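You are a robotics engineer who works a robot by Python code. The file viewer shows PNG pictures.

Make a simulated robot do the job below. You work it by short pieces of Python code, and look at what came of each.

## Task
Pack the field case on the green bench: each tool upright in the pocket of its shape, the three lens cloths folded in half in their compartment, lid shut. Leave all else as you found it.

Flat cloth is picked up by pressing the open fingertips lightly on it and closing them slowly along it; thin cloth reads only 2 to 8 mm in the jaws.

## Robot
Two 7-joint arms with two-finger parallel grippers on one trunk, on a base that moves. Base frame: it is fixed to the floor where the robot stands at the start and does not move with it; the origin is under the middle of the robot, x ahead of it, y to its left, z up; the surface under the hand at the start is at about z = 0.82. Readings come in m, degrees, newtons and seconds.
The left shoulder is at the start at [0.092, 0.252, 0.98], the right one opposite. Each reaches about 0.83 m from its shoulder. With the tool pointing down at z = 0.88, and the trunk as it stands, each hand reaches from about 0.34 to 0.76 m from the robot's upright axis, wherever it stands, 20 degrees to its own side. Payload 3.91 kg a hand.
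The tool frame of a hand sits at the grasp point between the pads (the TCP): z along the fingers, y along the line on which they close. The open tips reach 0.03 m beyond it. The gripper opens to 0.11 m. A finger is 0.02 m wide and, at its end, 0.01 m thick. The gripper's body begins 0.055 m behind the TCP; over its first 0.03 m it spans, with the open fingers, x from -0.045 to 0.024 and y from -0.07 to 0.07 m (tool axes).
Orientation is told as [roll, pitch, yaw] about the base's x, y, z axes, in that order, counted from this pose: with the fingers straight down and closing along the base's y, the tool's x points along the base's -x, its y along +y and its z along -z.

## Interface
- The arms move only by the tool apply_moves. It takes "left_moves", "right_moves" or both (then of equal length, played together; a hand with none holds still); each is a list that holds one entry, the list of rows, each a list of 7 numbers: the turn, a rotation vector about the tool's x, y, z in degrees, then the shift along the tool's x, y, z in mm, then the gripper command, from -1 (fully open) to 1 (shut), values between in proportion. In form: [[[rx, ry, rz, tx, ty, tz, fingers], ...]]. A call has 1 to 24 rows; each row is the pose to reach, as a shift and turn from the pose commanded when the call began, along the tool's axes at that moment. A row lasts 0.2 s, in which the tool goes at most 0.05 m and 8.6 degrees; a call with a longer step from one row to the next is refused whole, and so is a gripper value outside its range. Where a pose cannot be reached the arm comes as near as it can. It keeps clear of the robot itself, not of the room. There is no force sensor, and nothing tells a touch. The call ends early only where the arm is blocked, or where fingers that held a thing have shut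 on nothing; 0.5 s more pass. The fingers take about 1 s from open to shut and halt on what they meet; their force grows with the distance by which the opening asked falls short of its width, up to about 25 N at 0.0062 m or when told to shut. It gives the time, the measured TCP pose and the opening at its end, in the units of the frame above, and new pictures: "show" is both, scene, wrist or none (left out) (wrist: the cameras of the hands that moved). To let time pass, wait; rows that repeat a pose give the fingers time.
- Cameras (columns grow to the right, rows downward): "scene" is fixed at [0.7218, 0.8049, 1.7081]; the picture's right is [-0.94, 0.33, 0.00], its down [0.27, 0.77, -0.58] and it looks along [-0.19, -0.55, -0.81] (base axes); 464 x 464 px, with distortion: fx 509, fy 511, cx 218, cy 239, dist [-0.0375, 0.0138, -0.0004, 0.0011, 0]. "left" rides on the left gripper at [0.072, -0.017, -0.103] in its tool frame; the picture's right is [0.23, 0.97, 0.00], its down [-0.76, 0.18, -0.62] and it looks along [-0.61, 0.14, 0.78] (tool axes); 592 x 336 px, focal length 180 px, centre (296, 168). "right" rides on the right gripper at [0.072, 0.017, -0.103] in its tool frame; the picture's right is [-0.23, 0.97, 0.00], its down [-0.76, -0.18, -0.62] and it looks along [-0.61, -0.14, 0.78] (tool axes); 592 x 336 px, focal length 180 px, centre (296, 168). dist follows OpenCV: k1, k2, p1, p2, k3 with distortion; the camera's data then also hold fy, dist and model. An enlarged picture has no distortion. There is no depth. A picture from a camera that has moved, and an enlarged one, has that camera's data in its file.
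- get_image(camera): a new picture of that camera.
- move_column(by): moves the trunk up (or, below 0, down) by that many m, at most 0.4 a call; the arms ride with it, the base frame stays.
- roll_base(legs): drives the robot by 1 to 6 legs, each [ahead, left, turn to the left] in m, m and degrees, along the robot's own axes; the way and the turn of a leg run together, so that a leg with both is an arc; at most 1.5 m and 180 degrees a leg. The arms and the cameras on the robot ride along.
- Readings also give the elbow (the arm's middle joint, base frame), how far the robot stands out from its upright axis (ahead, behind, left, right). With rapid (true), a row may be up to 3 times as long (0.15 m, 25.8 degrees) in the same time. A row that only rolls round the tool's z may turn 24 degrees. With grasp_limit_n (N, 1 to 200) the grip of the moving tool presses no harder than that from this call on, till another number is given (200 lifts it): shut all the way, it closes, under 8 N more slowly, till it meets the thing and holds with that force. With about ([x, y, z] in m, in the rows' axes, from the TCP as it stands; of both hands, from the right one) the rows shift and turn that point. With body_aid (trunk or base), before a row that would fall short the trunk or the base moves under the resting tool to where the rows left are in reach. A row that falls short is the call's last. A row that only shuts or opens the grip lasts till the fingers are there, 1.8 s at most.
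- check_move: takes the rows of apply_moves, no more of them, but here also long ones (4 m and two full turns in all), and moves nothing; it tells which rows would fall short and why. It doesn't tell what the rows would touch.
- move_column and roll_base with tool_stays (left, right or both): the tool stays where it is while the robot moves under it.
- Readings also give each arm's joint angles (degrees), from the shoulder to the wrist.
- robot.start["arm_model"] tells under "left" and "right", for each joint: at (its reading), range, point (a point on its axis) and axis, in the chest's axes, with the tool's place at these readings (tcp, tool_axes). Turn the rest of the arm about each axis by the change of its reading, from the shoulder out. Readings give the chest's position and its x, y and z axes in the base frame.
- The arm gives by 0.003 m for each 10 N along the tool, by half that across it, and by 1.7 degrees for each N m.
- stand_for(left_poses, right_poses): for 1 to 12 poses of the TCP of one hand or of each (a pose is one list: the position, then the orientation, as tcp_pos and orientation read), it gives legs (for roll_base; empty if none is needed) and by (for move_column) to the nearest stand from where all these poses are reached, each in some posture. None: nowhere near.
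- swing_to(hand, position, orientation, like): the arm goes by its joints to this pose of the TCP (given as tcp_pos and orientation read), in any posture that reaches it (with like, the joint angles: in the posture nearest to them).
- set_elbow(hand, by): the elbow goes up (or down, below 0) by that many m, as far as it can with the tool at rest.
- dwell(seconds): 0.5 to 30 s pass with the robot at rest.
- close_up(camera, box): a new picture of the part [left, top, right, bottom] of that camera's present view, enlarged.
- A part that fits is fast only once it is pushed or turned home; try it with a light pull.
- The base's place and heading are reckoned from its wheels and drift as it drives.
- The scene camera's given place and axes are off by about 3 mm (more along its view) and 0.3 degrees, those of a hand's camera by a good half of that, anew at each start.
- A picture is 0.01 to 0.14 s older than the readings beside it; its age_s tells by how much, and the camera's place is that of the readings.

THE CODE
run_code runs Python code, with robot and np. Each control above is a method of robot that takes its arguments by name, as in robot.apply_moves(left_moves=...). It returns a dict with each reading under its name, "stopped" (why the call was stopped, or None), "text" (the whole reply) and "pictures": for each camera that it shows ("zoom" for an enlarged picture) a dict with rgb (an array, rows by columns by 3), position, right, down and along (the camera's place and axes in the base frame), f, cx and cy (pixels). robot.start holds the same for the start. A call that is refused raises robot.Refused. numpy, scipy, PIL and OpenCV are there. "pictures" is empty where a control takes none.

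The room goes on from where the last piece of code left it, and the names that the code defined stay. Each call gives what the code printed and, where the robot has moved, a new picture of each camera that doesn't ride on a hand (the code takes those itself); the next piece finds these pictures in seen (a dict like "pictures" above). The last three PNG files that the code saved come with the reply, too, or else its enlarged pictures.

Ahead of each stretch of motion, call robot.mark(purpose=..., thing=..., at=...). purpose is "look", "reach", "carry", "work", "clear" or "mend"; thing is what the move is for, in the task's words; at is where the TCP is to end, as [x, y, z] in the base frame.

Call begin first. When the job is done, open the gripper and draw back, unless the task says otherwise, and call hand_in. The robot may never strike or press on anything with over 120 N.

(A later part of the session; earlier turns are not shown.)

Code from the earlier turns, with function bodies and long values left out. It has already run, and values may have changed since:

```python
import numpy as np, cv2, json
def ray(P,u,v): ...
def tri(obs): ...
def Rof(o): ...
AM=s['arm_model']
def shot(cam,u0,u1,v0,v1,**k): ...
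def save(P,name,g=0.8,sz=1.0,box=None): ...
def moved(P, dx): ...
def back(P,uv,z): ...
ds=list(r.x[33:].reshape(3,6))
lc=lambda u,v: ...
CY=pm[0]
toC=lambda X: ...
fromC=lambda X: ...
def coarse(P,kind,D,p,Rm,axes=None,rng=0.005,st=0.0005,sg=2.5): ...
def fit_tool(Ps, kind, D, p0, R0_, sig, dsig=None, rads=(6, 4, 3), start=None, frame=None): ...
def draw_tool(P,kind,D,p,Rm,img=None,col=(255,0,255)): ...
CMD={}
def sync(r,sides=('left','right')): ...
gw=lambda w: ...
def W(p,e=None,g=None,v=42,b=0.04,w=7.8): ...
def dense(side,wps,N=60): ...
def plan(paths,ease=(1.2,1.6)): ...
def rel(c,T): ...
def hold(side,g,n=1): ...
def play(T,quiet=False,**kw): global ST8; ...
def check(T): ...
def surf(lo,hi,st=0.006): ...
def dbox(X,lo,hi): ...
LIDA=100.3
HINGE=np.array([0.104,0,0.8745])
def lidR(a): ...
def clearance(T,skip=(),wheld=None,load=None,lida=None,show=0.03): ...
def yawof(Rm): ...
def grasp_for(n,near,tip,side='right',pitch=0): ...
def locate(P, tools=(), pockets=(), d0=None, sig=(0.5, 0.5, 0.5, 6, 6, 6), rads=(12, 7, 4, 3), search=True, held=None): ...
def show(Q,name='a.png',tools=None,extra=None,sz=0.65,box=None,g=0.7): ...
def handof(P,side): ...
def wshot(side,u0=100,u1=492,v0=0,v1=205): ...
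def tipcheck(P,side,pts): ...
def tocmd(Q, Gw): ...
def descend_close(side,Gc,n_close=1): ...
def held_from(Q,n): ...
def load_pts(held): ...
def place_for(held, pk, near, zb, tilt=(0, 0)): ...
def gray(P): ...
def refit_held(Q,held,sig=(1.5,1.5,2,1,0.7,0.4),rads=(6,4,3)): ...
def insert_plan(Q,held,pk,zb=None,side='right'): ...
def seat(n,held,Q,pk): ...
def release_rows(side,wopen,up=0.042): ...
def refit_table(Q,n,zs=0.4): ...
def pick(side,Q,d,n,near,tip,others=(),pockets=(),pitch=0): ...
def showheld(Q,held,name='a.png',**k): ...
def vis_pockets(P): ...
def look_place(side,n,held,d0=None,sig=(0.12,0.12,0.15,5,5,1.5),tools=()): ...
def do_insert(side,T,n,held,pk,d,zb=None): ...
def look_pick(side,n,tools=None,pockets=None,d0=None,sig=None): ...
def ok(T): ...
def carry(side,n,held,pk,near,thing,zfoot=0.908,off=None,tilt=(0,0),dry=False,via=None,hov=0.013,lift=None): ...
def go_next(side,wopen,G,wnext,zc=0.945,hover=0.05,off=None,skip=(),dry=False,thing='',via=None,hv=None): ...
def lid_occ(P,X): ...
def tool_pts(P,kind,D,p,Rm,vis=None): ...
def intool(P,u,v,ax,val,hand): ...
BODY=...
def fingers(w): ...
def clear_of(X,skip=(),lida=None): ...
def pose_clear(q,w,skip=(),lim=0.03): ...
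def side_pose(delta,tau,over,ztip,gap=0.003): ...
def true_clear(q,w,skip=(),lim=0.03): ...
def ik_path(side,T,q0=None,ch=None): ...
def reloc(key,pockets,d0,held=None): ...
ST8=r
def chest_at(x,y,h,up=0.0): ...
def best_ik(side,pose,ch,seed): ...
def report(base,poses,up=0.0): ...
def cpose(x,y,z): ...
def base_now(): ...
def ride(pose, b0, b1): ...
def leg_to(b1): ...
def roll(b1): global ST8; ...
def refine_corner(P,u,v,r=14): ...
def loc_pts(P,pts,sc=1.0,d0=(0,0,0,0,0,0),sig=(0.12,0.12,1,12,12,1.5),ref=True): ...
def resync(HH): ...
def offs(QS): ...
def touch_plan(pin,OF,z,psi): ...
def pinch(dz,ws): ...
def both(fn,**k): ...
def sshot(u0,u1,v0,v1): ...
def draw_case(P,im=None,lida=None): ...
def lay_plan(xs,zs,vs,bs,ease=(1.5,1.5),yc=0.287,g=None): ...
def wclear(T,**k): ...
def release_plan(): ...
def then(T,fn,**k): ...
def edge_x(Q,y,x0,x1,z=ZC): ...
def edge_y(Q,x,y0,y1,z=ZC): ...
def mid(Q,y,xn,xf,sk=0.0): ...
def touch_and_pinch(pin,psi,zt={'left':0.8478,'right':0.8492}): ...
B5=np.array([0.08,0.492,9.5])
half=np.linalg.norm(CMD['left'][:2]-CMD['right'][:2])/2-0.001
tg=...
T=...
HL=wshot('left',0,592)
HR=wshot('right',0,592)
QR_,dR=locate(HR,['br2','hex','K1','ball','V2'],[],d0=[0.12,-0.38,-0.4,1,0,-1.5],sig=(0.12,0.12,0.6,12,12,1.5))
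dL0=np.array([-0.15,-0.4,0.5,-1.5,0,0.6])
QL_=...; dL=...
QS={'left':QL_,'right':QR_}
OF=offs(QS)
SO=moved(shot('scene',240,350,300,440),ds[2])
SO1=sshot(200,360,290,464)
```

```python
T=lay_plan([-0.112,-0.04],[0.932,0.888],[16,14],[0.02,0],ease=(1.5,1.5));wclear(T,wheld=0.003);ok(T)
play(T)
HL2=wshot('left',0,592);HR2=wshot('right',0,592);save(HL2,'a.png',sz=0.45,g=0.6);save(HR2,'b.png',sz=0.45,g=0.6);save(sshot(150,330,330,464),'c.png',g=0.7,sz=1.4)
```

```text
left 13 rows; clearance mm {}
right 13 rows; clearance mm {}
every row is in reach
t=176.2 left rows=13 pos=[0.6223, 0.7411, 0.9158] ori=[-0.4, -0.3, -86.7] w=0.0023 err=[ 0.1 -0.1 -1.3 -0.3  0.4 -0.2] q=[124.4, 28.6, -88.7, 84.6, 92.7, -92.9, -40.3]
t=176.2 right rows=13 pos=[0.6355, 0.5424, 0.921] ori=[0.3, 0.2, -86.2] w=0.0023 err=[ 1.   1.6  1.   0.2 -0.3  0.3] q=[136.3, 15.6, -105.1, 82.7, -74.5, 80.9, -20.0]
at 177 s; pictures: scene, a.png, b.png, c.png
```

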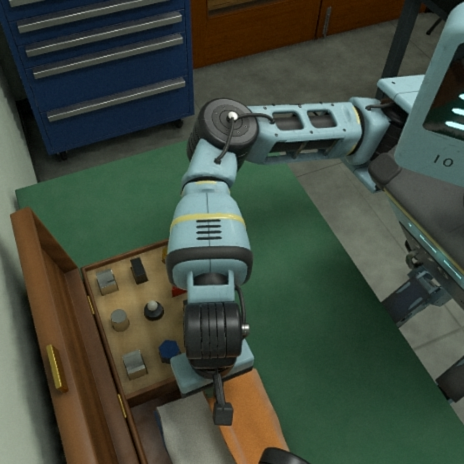

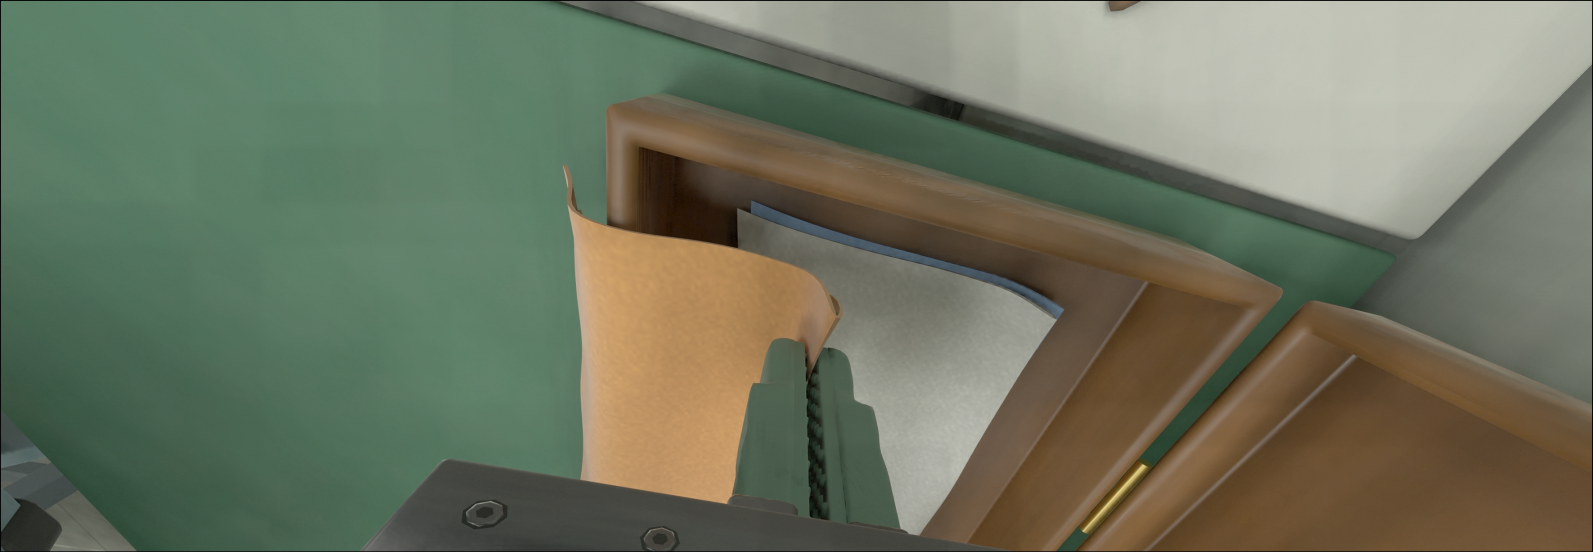

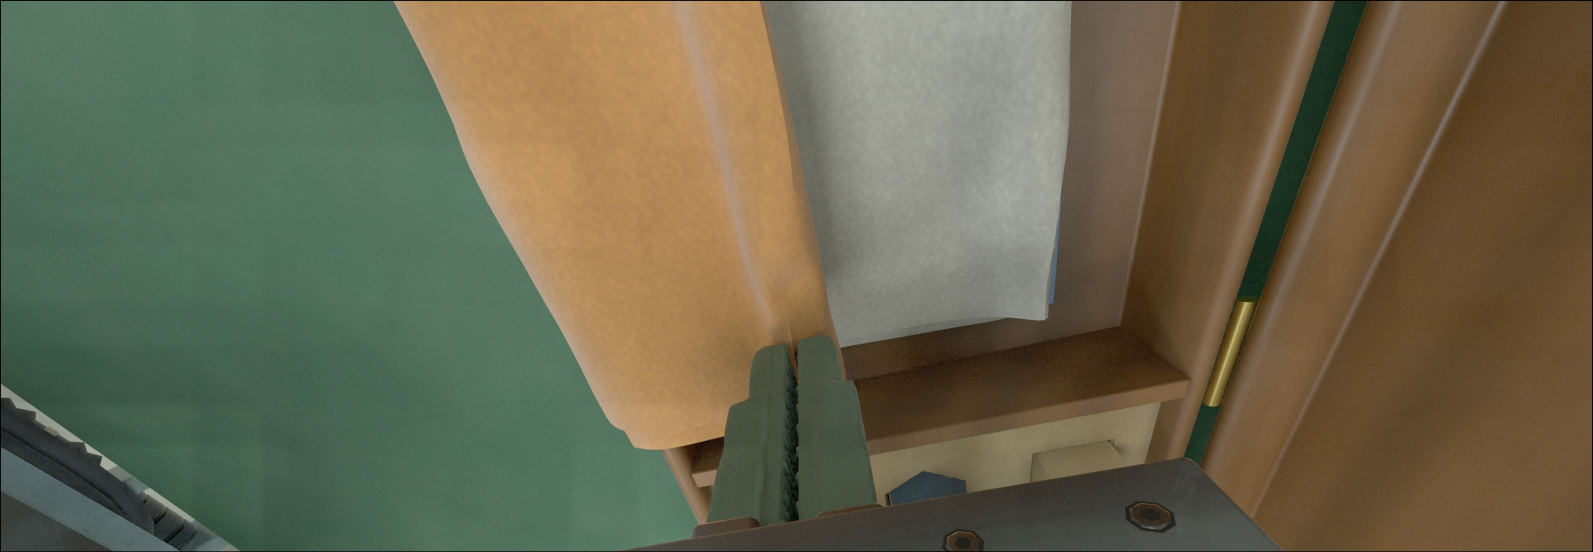

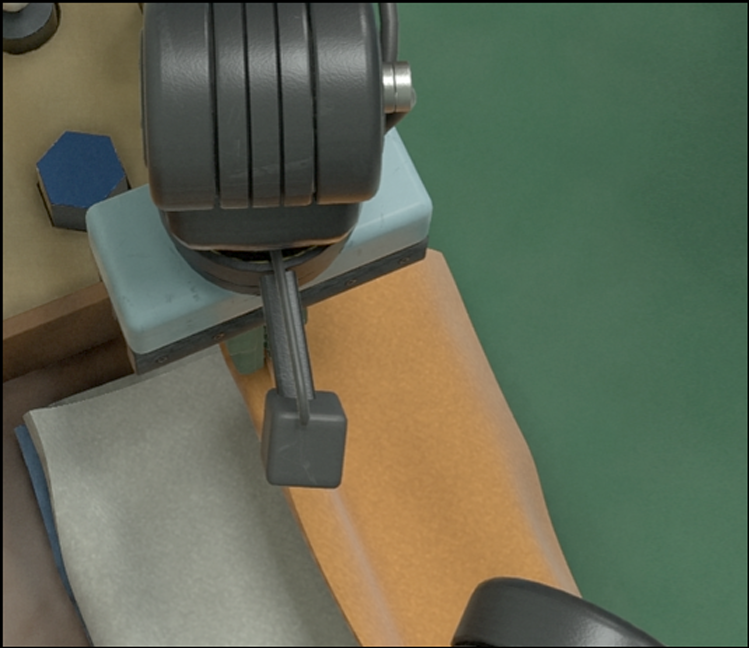

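```python
T=lay_plan([-0.002,0.044],[0.861,0.847],[12,12],[0.015,0],ease=(1.2,1.5),yc=0.291);wclear(T,wheld=0.003);ok(T)
play(T)
HL2=wshot('left',0,592);HR2=wshot('right',0,592);save(HL2,'a.png',sz=0.45,g=0.6);save(HR2,'b.png',sz=0.45,g=0.6);save(sshot(150,330,330,464),'c.png',g=0.7,sz=1.4)
```

```text
left 10 rows; clearance mm {'floor': np.float64(20.0), 'lid': np.float64(22.6), 'bench': np.float64(30.0)}
right 10 rows; clearance mm {'floor': np.float64(20.0), 'bench': np.float64(30.0)}
every row is in reach
t=179.4 left rows=10 pos=[0.7053, 0.7498, 0.8748] ori=[-0.4, -0.2, -86.7] w=0.0023 err=[-0.5 -0.5 -1.3 -0.2  0.4 -0.2] q=[120.6, 15.5, -90.1, 54.7, 89.9, -89.4, -57.3]
t=179.4 right rows=10 pos=[0.7189, 0.5512, 0.8802] ori=[0.3, 0.2, -86.2] w=0.0023 err=[ 0.8  1.3  1.2  0.2 -0.3  0.3] q=[128.3, 6.3, -105.5, 54.9, -76.0, 81.6, -37.3]
at 180 s; pictures: scene, a.png, b.png, c.png
```

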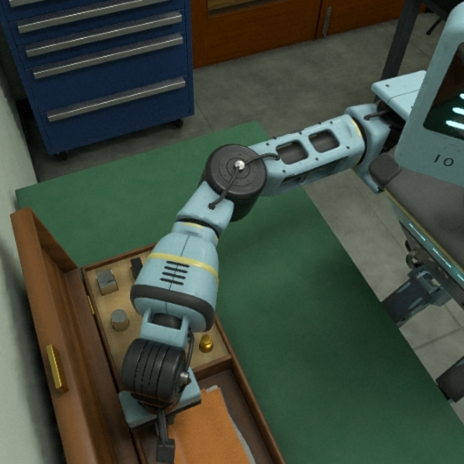

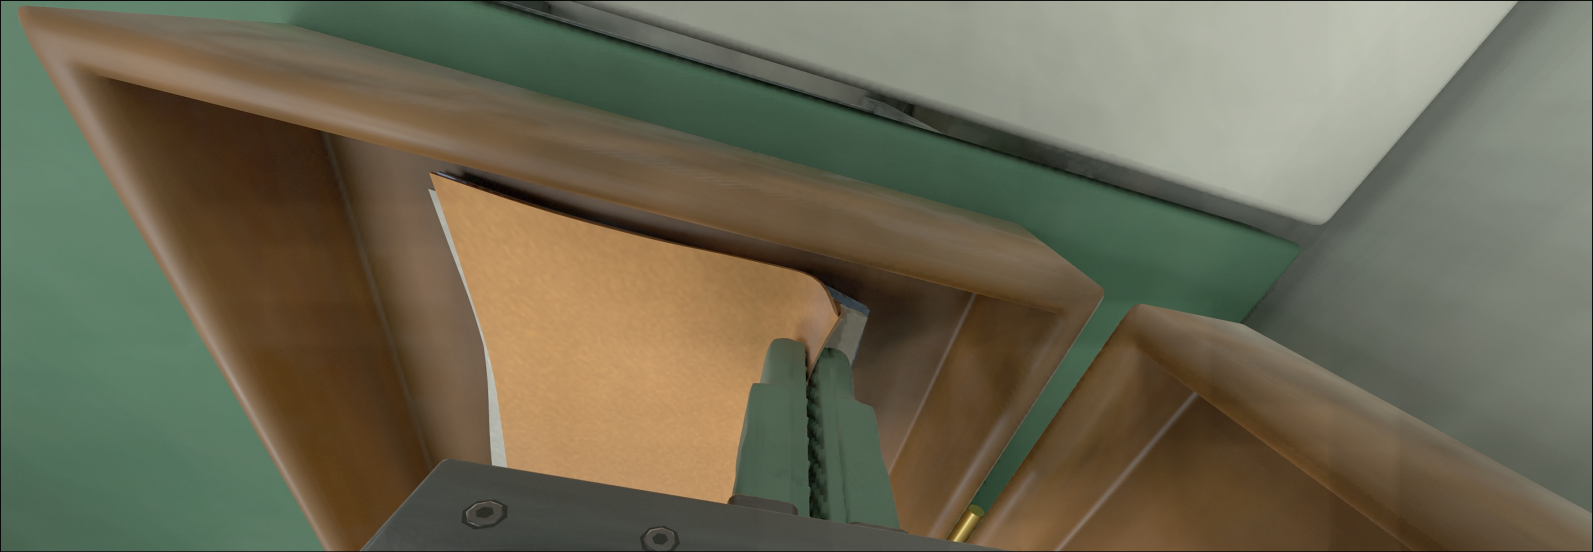

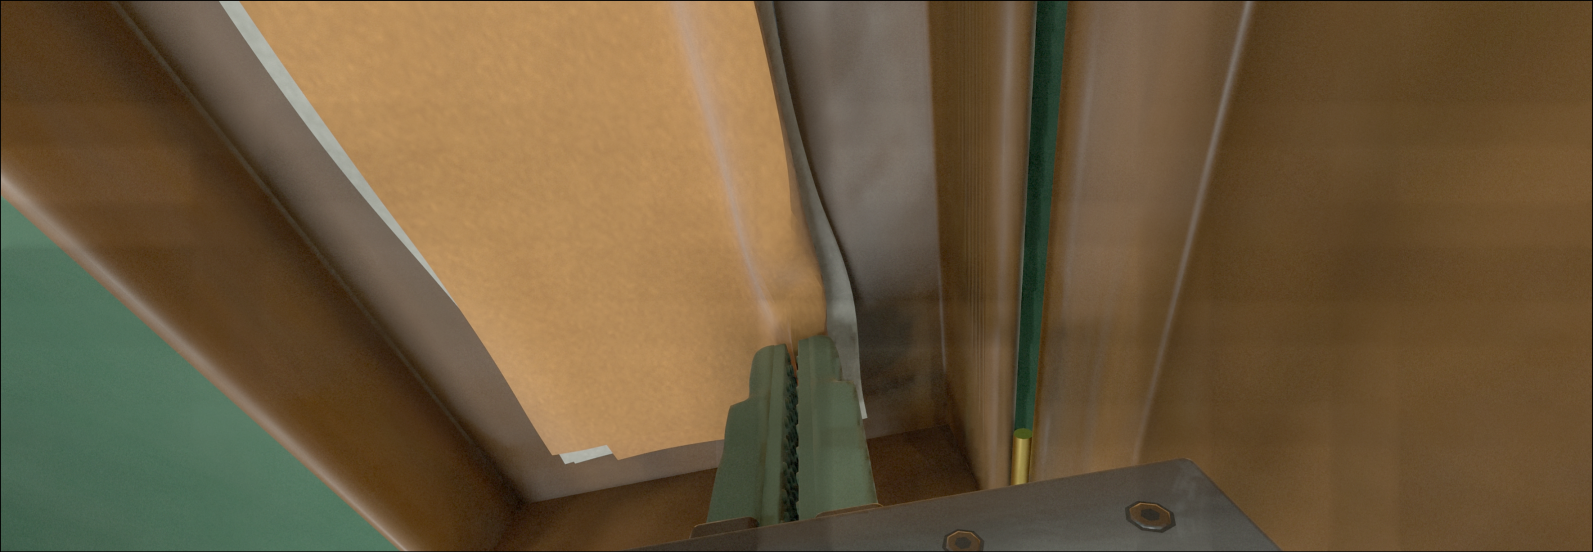

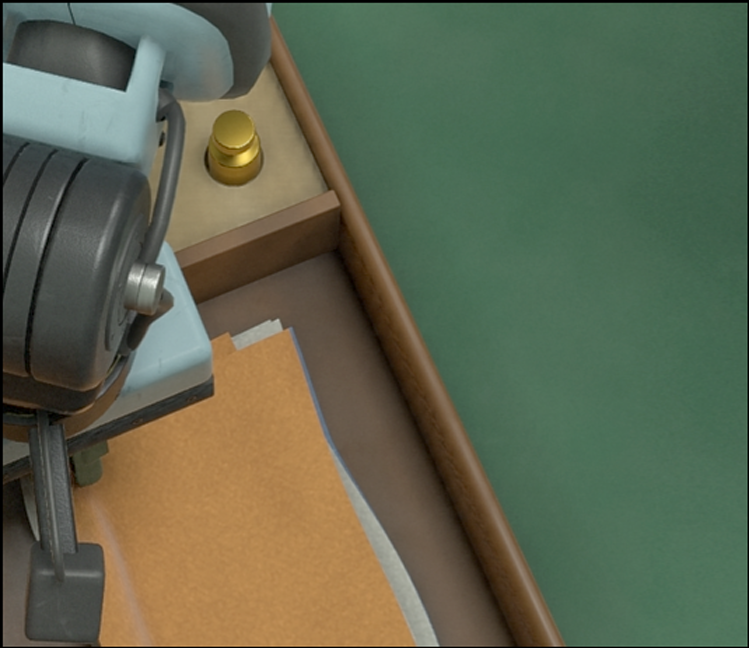

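```python
import inspect
print(BODY.min(0),BODY.max(0),len(BODY))
print(AM['left']['range'],AM['right']['range'])
print(ST8['text'])
S=robot.get_image(camera='scene')['pictures']['scene']
from PIL import Image
Image.fromarray(S['rgb']).resize((928,928),Image.LANCZOS).save('/tmp/s.png')
```

```text
[-0.058 -0.058 -0.23 ] [ 0.102  0.058 -0.055] 888
[[-66.0, 170.0], [-23.0, 147.0], [-147.0, 147.0], [2.0, 144.0], [-164.0, 164.0], [-115.0, 115.0], [-172.0, 172.0]] [[-66.0, 170.0], [-23.0, 147.0], [-147.0, 147.0], [2.0, 144.0], [-164.0, 164.0], [-115.0, 115.0], [-172.0, 172.0]]
time: 179.4
left_tcp_pos: [0.7053, 0.7498, 0.8748]
left_orientation: [-0.4, -0.2, -86.7]
left_grip_width: 0.0023
left_joint angles: [120.6, 15.5, -90.1, 54.7, 89.9, -89.4, -57.3]
left_elbow: [0.4239, 0.8748, 1.0691]
right_tcp_pos: [0.7189, 0.5512, 0.8802]
right_orientation: [0.3, 0.2, -86.2]
right_grip_width: 0.0023
right_joint angles: [128.3, 6.3, -105.5, 54.9, -76.0, 81.6, -37.3]
right_elbow: [0.5251, 0.3121, 1.106]
left joints allow a turn about the tool's z of: [110.0, -230.0]
right joints allow a turn about the tool's z of: [210.0, -130.0]
trunk travel left (down, up): [-0.338, 0.176]
robot x, y, heading: [0.0781, 0.5005, 10.0]
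stands out: [0.72, 0.31, 0.38, 0.34]
chest position: [0.1366, 0.5089, 1.0846]
chest axes: [[0.8402, 0.1448, -0.5226], [-0.1698, 0.9855, 0.0], [0.515, 0.0887, 0.8526]]
at 180 s; pictures: s.png
```

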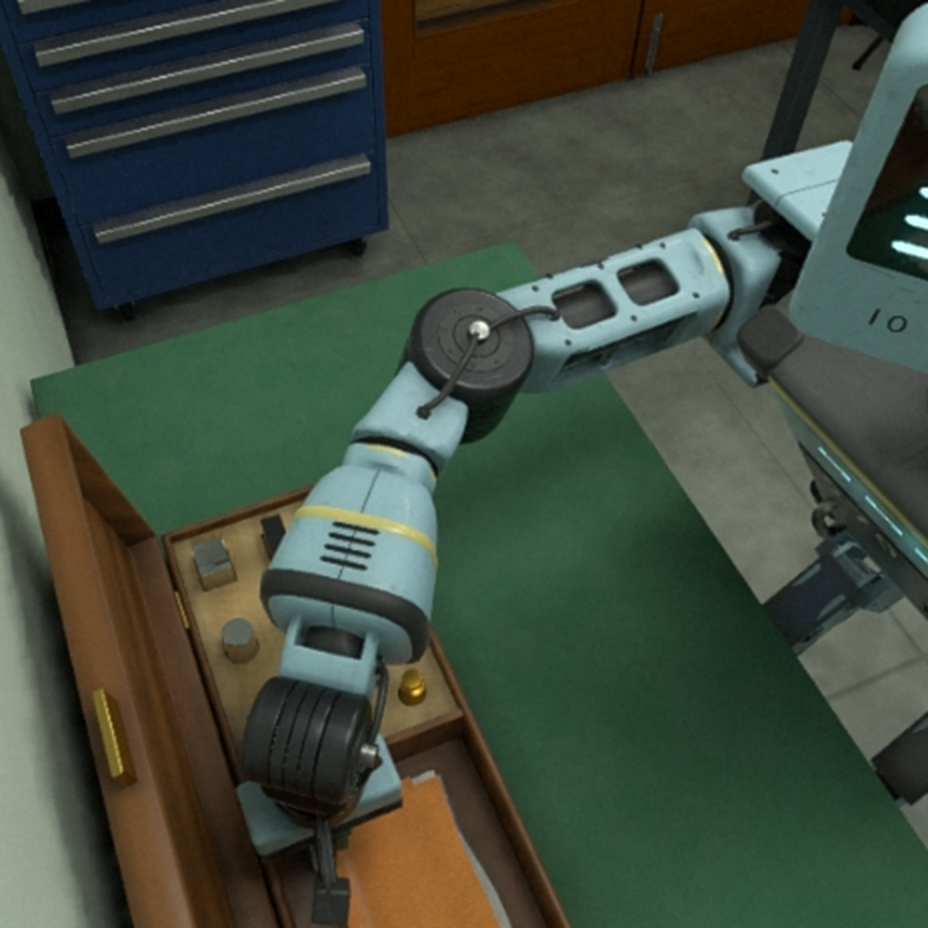

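```python
T=then(release_plan(),lambda sd_,c,sg:[W(c[:3]+[-0.003,0,0.058],g=gw(0.027),v=30,b=0.025),W(c[:3]+[-0.04,0,0.10],g=gw(0.027),v=35)],ease=(0.6,1.4))
wclear(T);ok(T)
robot.mark(purpose='clear',thing='orange lens cloth',at=[float(x) for x in T['right'][-1,:3]])
r=play(T)
HL=wshot('left',60,532,0,260);HR=wshot('right',60,532,0,260)
print(HL['rgb'].shape)
save(HL,'/tmp/l.png',sz=0.5,g=0.7);save(HR,'/tmp/r.png',sz=0.5,g=0.7)
SS=sshot(120,320,330,464);save(SS,'/tmp/s.png',g=0.7,sz=0.8)
```

```text
left 10 rows; clearance mm {'case': np.float64(10.5), 'lid': np.float64(17.2), 'floor': np.float64(20.0), 'bench': np.float64(30.0)}
right 10 rows; clearance mm {'case': np.float64(10.5), 'lid': np.float64(17.3), 'floor': np.float64(20.0), 'bench': np.float64(30.0)}
every row is in reach
t=182.1 left rows=10 pos=[0.6814, 0.752, 0.9929] ori=[-0.3, -0.2, -86.6] w=0.0273 err=[-0.4  0.7 -1.2 -0.2  0.3 -0.1] q=[130.6, 18.8, -86.4, 61.0, 94.8, -100.0, -53.5]
t=182.1 right rows=10 pos=[0.6941, 0.5518, 0.9983] ori=[0.4, 0.2, -86.3] w=0.0273 err=[ 0.   0.9  1.3  0.2 -0.4  0.2] q=[138.7, 8.3, -100.3, 59.7, -71.7, 91.6, -33.7]
(1555, 2822, 3)
at 182 s; pictures: scene, l.png, r.png, s.png
```

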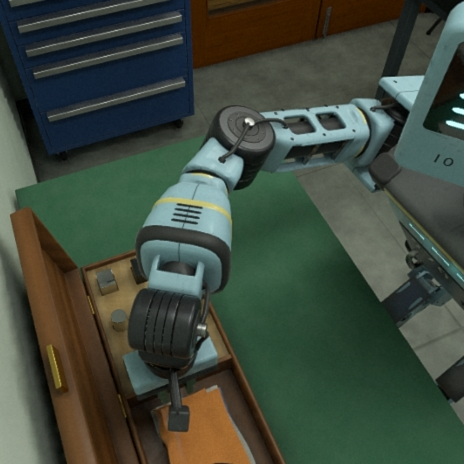

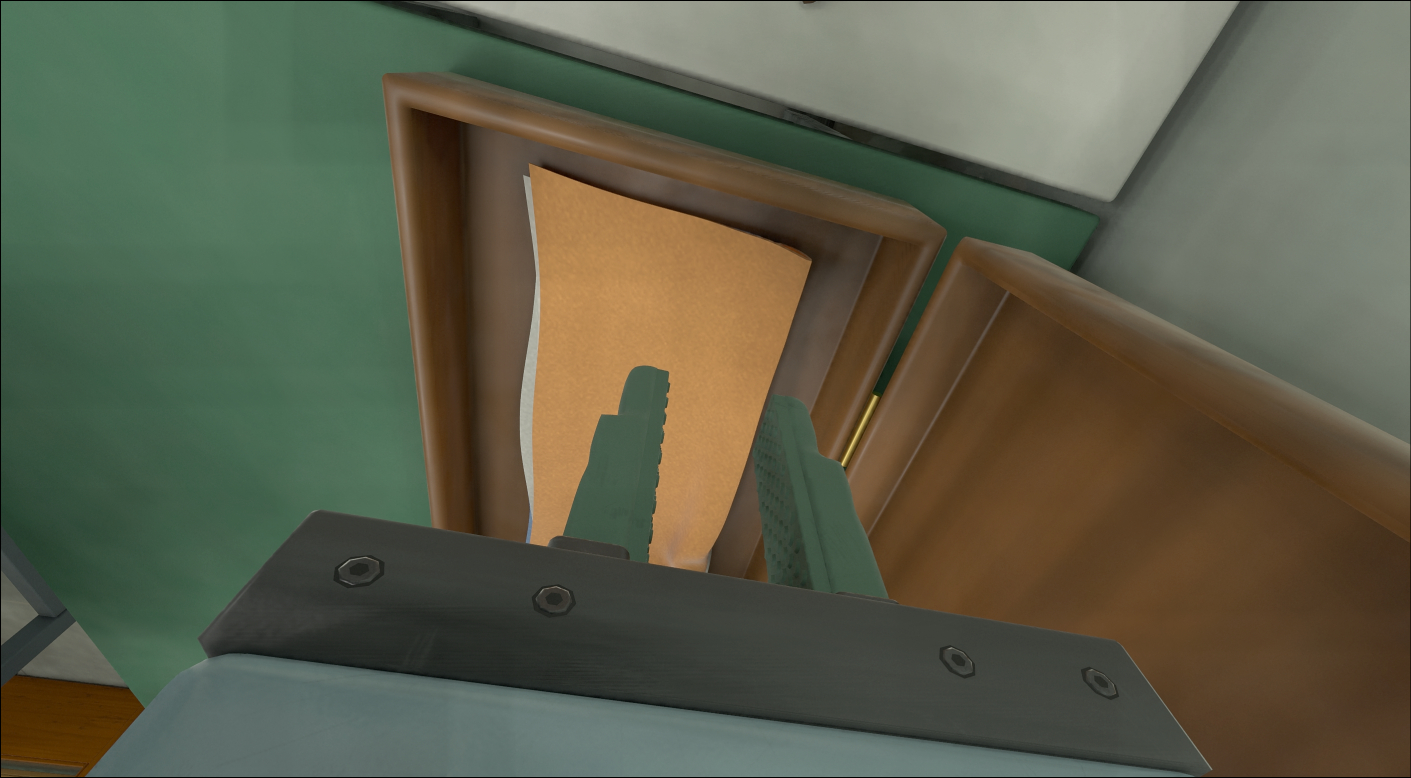

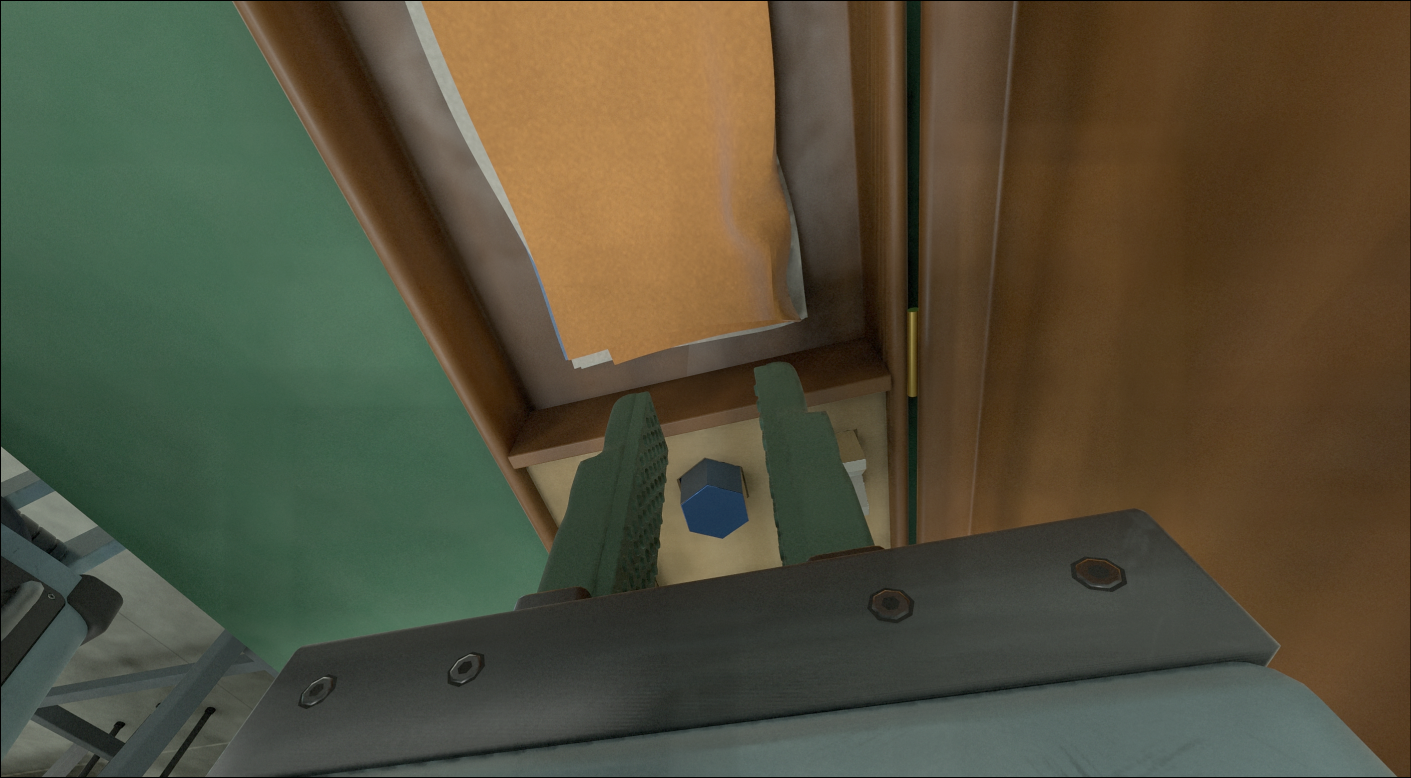

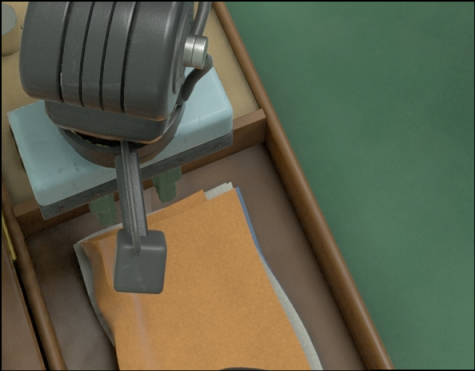

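```python
save(HR,'/tmp/r.png',sz=1.3,g=0.8,box=(900,100,1750,800))
save(HL,'/tmp/l.png',sz=1.0,g=0.8,box=(950,250,1750,1200))
SS=sshot(140,250,380,464);save(SS,'/tmp/s.png',g=0.7,sz=1.6)
print(SS['rgb'].shape, dL,dR)
```

```text
(464, 464, 3) [-0.1532 -0.3398  0.6195 -1.5233 -2.7894  0.1367] [ 0.1556 -0.4401 -0.6782  0.8464 -2.2099 -1.7625]
at 182 s; pictures: r.png, l.png, s.png
```

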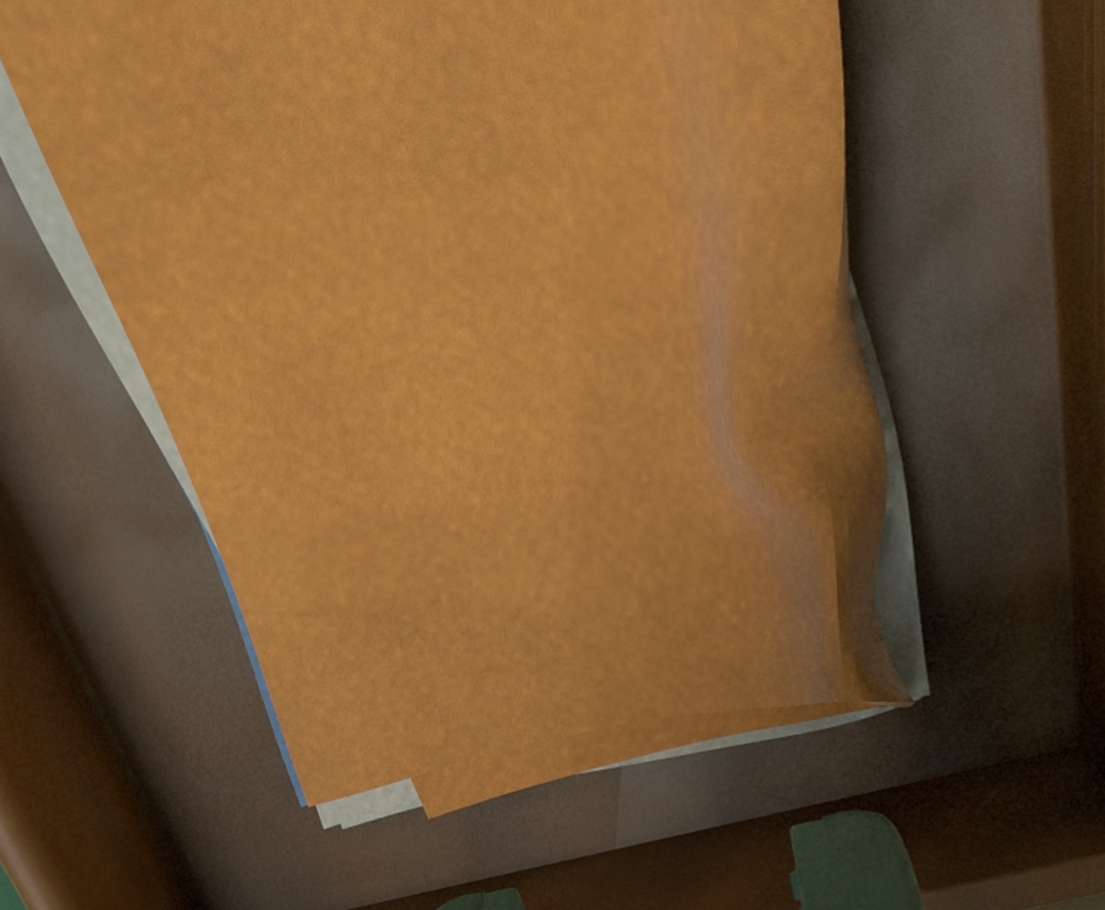

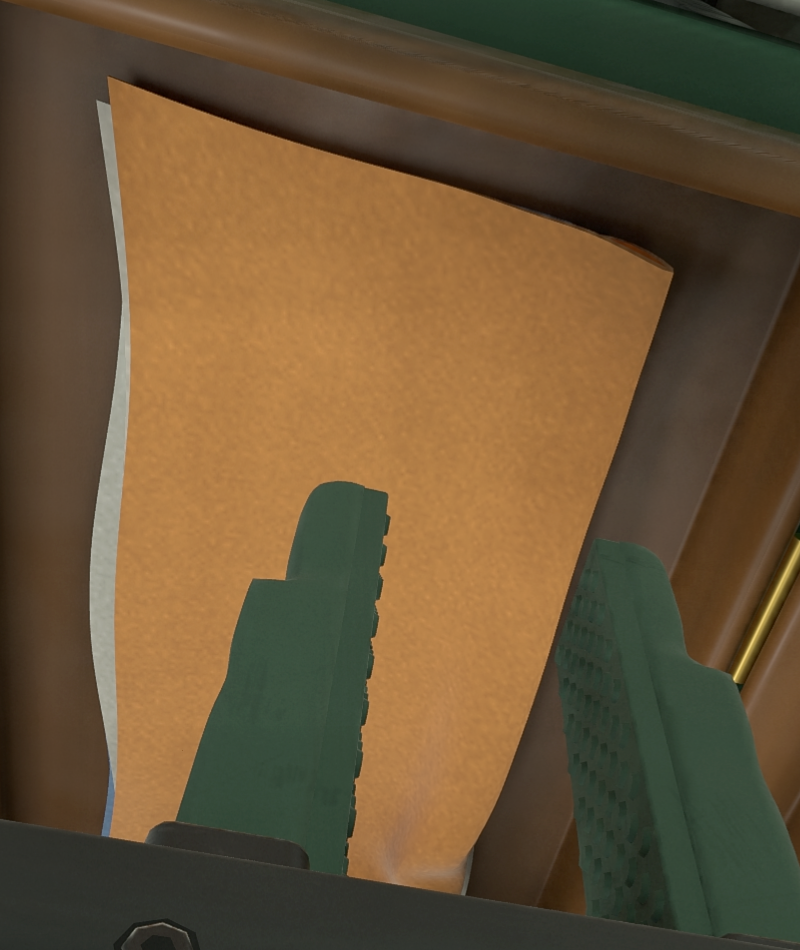

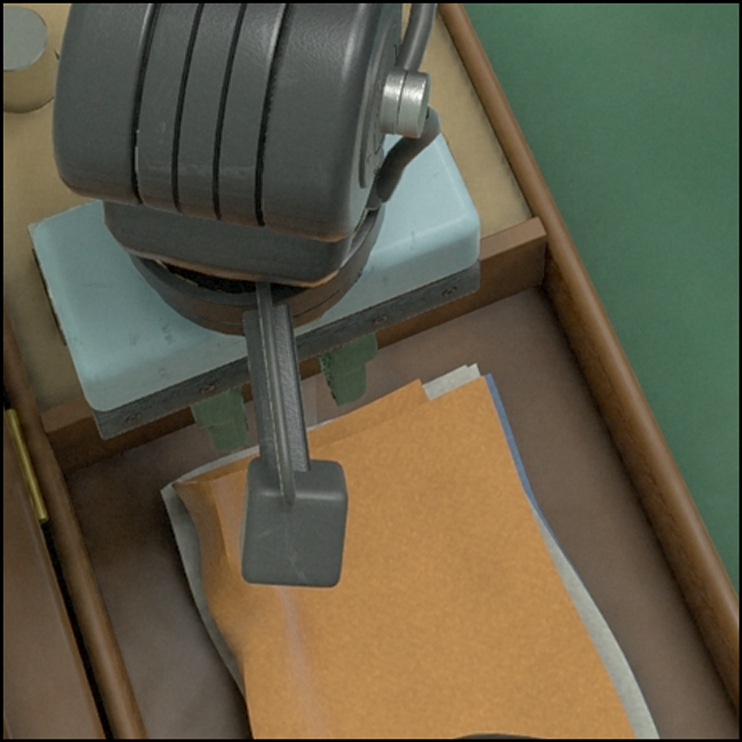

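```python
HRc=moved(HR,dR);HLc=moved(HL,dL)
f=lambda u,v:(900+u/1.3,100+v/1.3);g=lambda u,v:(u/1.6,v/1.6)
for n,a,b in [('crest',(838,702),(212,481)),('belly',(915,703),(172,485)),('upper corner',(316,804),(486,376)),('lower corner',(428,819),(419,379)),('white fold end',(930,695),(160,488)),('white corner',(323,829),(478,364))]:
    X,e=tri([(HRc,*f(*a)),(SS,*g(*b))]);print(n,toC(X).round(4),e, 'at z=.836',toC(back(HRc,f(*a),0.836)).round(4))
for n,uv in [('L upper corner',(950+108,250+77)),('L fold end',(950+673,250+271))]:
    print(n,toC(back(HLc,uv,0.836)).round(4))
for uv in [(838,0),(848,265),(884,450),(876,580),(833,510),(730,470),(700,200),(0,60),(205,520)]:
    print(uv,toC(back(HRc,f(*uv),0.838)).round(4))
```

```text
crest [0.0467 0.1745 0.8579] [0.1, 0.1] at z=.836 [[0.0478 0.1664 0.836 ]]
belly [0.0601 0.1691 0.8532] [0.3, 0.3] at z=.836 [[0.062  0.1627 0.836 ]]
upper corner [-0.0623  0.164   0.8169] [0.3, 0.3] at z=.836 [[-0.0557  0.1712  0.836 ]]
lower corner [-0.0374  0.1591  0.8276] [0.5, 0.5] at z=.836 [[-0.0354  0.1629  0.836 ]]
white fold end [0.0644 0.1639 0.8385] [0.6, 0.6] at z=.836 [[0.065  0.1635 0.836 ]]
white corner [-0.0602  0.1613  0.8249] [0.4, 0.4] at z=.836 [[-0.0564  0.1659  0.836 ]]
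L upper corner [[-0.064   0.4182  0.836 ]]
L fold end [[0.0629 0.41   0.836 ]]
(838, 0) [[0.0641 0.2673 0.838 ]]
(848, 265) [[0.0605 0.2353 0.838 ]]
(884, 450) [[0.0623 0.2077 0.838 ]]
(876, 580) [[0.0579 0.1872 0.838 ]]
(833, 510) [[0.0523 0.2005 0.838 ]]
(730, 470) [[0.0363 0.2109 0.838 ]]
(700, 200) [[0.0397 0.249  0.838 ]]
(0, 60) [[-0.0557  0.2895  0.838 ]]
(205, 520) [[-0.0537  0.2249  0.838 ]]
at 182 s; pictures: none, as the robot has not moved
```

```python
print(HINGE,LIDA,OF)
ZP=np.array([-0.2225,0.1505,0.0125])
def lid_pt(a,Z=None):
    Z=ZP if Z is None else Z
    return fromC(HINGE+lidR(a)@Z)
def tab_pose(a,pitch,side='right',back_=0.0,Z=None):
    e=np.array([0,pitch,CY]);d=Rof(e)[:,2]
    return np.r_[lid_pt(a,Z)-(0.020+back_)*d-OF[side],e]
pit=lambda a,p0=-35,p1=-55:p1+(p0-p1)*a/100.3
for side in('right','left'):
  for p0,p1 in[(-35,-55),(-45,-50)]:
    pre=tab_pose(LIDA,p0,side,0.05)
    T=plan({side:[W(pre[:3],pre[3:])]})[side]
    arc=np.array([np.r_[tab_pose(a,pit(a,p0,p1),side),0] for a in np.linspace(LIDA,0,11)])
    out=ik_path(side,np.vstack([T,arc]))
    print(side,p0,p1)
    for row,(q,el,e) in list(zip(np.vstack([T,arc]),out))[len(T)-1::2]: print('  ',row[:6].round(3),q.round(0),el.round(2),round(e,4))
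    idx=np.linspace(0,len(T)-1,4).round().astype(int)
    r=robot.check_move(**{side+'_moves':[rel(CMD[side],np.vstack([T[idx],arc]))]});print(r['text'])
```

```text
[0.104  0.     0.8745] 100.3 {'left': array([ 0.0016, -0.0025,  0.0009]), 'right': array([ 0.0014, -0.0006, -0.002 ])}
right -35 -55
   [  0.792   0.513   1.15    0.    -35.      3.498] [ 151.   11. -101.   57.  -91.   79. -129.] [0.49 0.28 1.23] 0.0
   [  0.782   0.513   1.115   0.    -37.      3.498] [ 150.   16. -103.   68.  -95.   76. -120.] [0.5  0.25 1.22] 0.0001
   [  0.704   0.508   1.105   0.    -41.      3.498] [ 155.   23. -104.   93. -100.   77. -102.] [0.48 0.21 1.24] 0.0002
   [  0.634   0.504   1.069   0.    -45.      3.498] [ 157.   26. -106.  113. -106.   80.  -85.] [0.47 0.19 1.25] 0.0
   [  0.58    0.5     1.012   0.    -49.      3.498] [ 155.   24. -110.  128. -116.   84.  -67.] [0.48 0.2  1.24] 0.0
   [  0.548   0.498   0.94    0.    -53.      3.498] [ 148.   17. -117.  135. -130.   90.  -51.] [0.5  0.24 1.21] 0.0
every row is in reach
right -45 -50
   [  0.783   0.513   1.143   0.    -45.      3.498] [ 153.   17. -105.   73. -100.   72. -116.] [0.49 0.24 1.24] 0.0002
   [  0.78    0.513   1.113   0.    -45.5     3.498] [ 151.   18. -107.   78. -103.   70. -111.] [0.49 0.24 1.23] 0.0001
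   [  0.703   0.508   1.104   0.    -46.5     3.498] [ 156.   23. -107.   98. -105.   75.  -97.] [0.48 0.2  1.25] 0.0001
   [  0.633   0.504   1.069   0.    -47.5     3.498] [ 158.   25. -108.  115. -109.   79.  -82.] [0.47 0.19 1.25] 0.0001
   [  0.58    0.5     1.012   0.    -48.5     3.498] [ 155.   23. -110.  127. -115.   83.  -67.] [0.48 0.2  1.24] 0.0
   [  0.549   0.498   0.941   0.    -49.5     3.498] [ 148.   18. -116.  134. -126.   87.  -53.] [0.5  0.24 1.21] 0.0
every row is in reach
left -35 -55
   [  0.792   0.515   1.148   0.    -35.      3.498] [145. -23. -88.   2.  85. -77.  26.] [0.41 0.67 1.19] 0.03
   [  0.782   0.515   1.112   0.    -37.      3.498] [142. -23. -90.   2.  95. -74.  18.] [0.41 0.65 1.18] 0.03
   [  0.704   0.51    1.102   0.    -41.      3.498] [144. -23. -90.   2.  98. -80.  18.] [0.4  0.65 1.19] 0.03
   [  0.633   0.506   1.067   0.    -45.      3.498] [144. -23. -90.   2.  99. -83.  17.] [0.41 0.65 1.19] 0.03
   [  0.579   0.502   1.009   0.    -49.      3.498] [139. -23. -90.   2.  98. -81.  16.] [0.41 0.65 1.16] 0.03
   [  0.548   0.5     0.937   0.    -53.      3.498] [128. -23. -90.   2.  95. -71.  14.] [0.43 0.65 1.11] 0.03
left hand would fall short: row 3, 4, 5, 6, 7, 8, 9, 10, 11, 12, 13, 14, 15 (row 3: the arm would meet the other arm; short by 0.074 m and 23.0 degrees; another posture of the arm reaches the last pose; with body_aid the robot looks for a place from which the rows are in reach)
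left -45 -50
   [  0.783   0.515   1.14    0.    -45.      3.498] [144. -16. -90.  36.  75. -73.  49.] [0.42 0.69 1.19] 0.0
   [  0.78    0.514   1.11    0.    -45.5     3.498] [142. -12. -92.  45.  72. -71.  55.] [0.42 0.71 1.18] 0.0
   [  0.702   0.51    1.101   0.    -46.5     3.498] [145.  -2. -93.  75.  69. -78.  74.] [0.42 0.77 1.21] 0.0001
   [  0.633   0.505   1.066   0.    -47.5     3.498] [145.   2. -94.  94.  66. -82.  89.] [0.41 0.8  1.21] 0.0001
   [  0.579   0.502   1.009   0.    -48.5     3.498] [143.   2. -98. 108.  61. -86. 103.] [0.42 0.8  1.19] 0.0001
   [  0.549   0.5     0.938   0.    -49.5     3.498] [ 138.   -1. -105.  114.   52.  -88.  115.] [0.43 0.78 1.16] 0.0002
left hand would fall short: row 3, 4, 5, 6, 7, 8, 9, 10, 11, 12, 13, 14, 15 (row 3: the arm would meet the other arm; short by 0.052 m and 18.0 degrees; another posture of the arm reaches the last pose; with body_aid the robot looks for a place from which the rows are in reach)
at 182 s; pictures: scene
```

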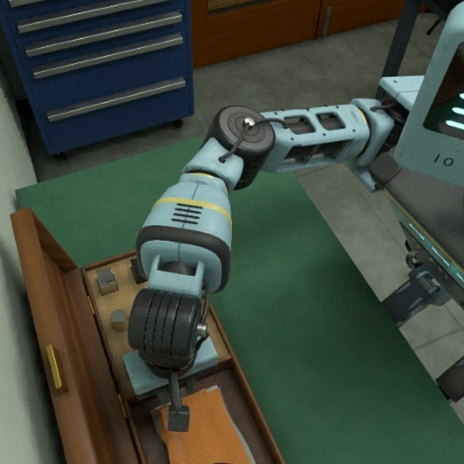

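```python
o=OF['right'];E=[0,0,-86.5]
pc=lambda x,y,ztip:fromC([x,y,ztip+0.03])-o
T=plan({'right':[W(pc(0.014,0.187,0.845),E,g=1.0,v=30,b=0.012),W(pc(0.068,0.187,0.8415),E,v=12,b=0.006),W(pc(0.066,0.187,0.875),E,v=20,b=0.015),W(pc(0.035,0.187,0.945),E,g=gw(0.03),v=35)]})
for q in T['right']: print((toC(q[:3]+o)-[0,0,0.03]).round(4),round(q[6],2))
wclear(T);ok(T)
```

```text
[0.0195 0.1933 0.9534] 1.0
[0.0181 0.1917 0.9261] 1.0
[0.0167 0.1901 0.8982] 1.0
[0.0153 0.1885 0.8704] 1.0
[0.0186 0.1871 0.8465] 1.0
[0.031  0.187  0.8439] 1.0
[0.0421 0.187  0.8432] 1.0
[0.0532 0.187  0.8425] 1.0
[0.0645 0.187  0.8421] 1.0
[0.067  0.187  0.8579] 1.0
[0.0632 0.187  0.88  ] 0.45
[0.0508 0.187  0.9093] 0.45
[0.0391 0.187  0.9357] 0.45
[0.035 0.187 0.945] 0.45
right 14 rows; clearance mm {'case': np.float64(9.1), 'floor': np.float64(15.1), 'lid': np.float64(15.6), 'tab': np.float64(24.4), 'bench': np.float64(25.1)}
every row is in reach
at 182 s; pictures: scene
```

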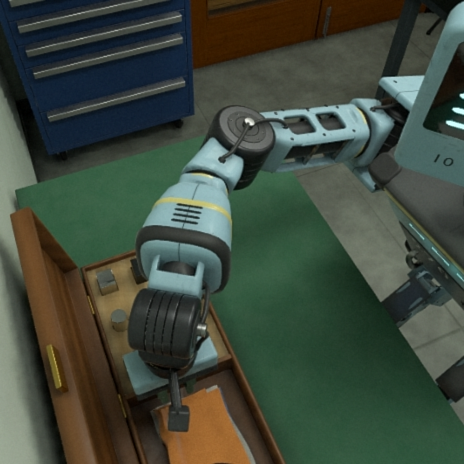

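```python
T['right'][:,6]=1.0
robot.mark(purpose='mend',thing='orange lens cloth',at=[float(x) for x in pc(0.068,0.187,0.8415)])
r=play(T)
HR=wshot('right',160,432,0,180);HL=wshot('left',200,400,40,210)
save(HR,'/tmp/r.png',sz=0.7,g=0.8);save(HL,'/tmp/l.png',sz=0.7,g=0.8)
SS=sshot(140,250,380,464);save(SS,'/tmp/s.png',g=0.7,sz=1.6)
```

```text
t=185.3 right rows=14 pos=[0.7103, 0.5454, 0.9785] ori=[0.4, 0.3, -86.3] w=0.0 err=[ 0.9  0.6  1.5  0.3 -0.4  0.2] q=[137.3, 7.7, -102.7, 56.5, -71.4, 89.6, -36.9]
at 185 s; pictures: scene, r.png, l.png, s.png
```

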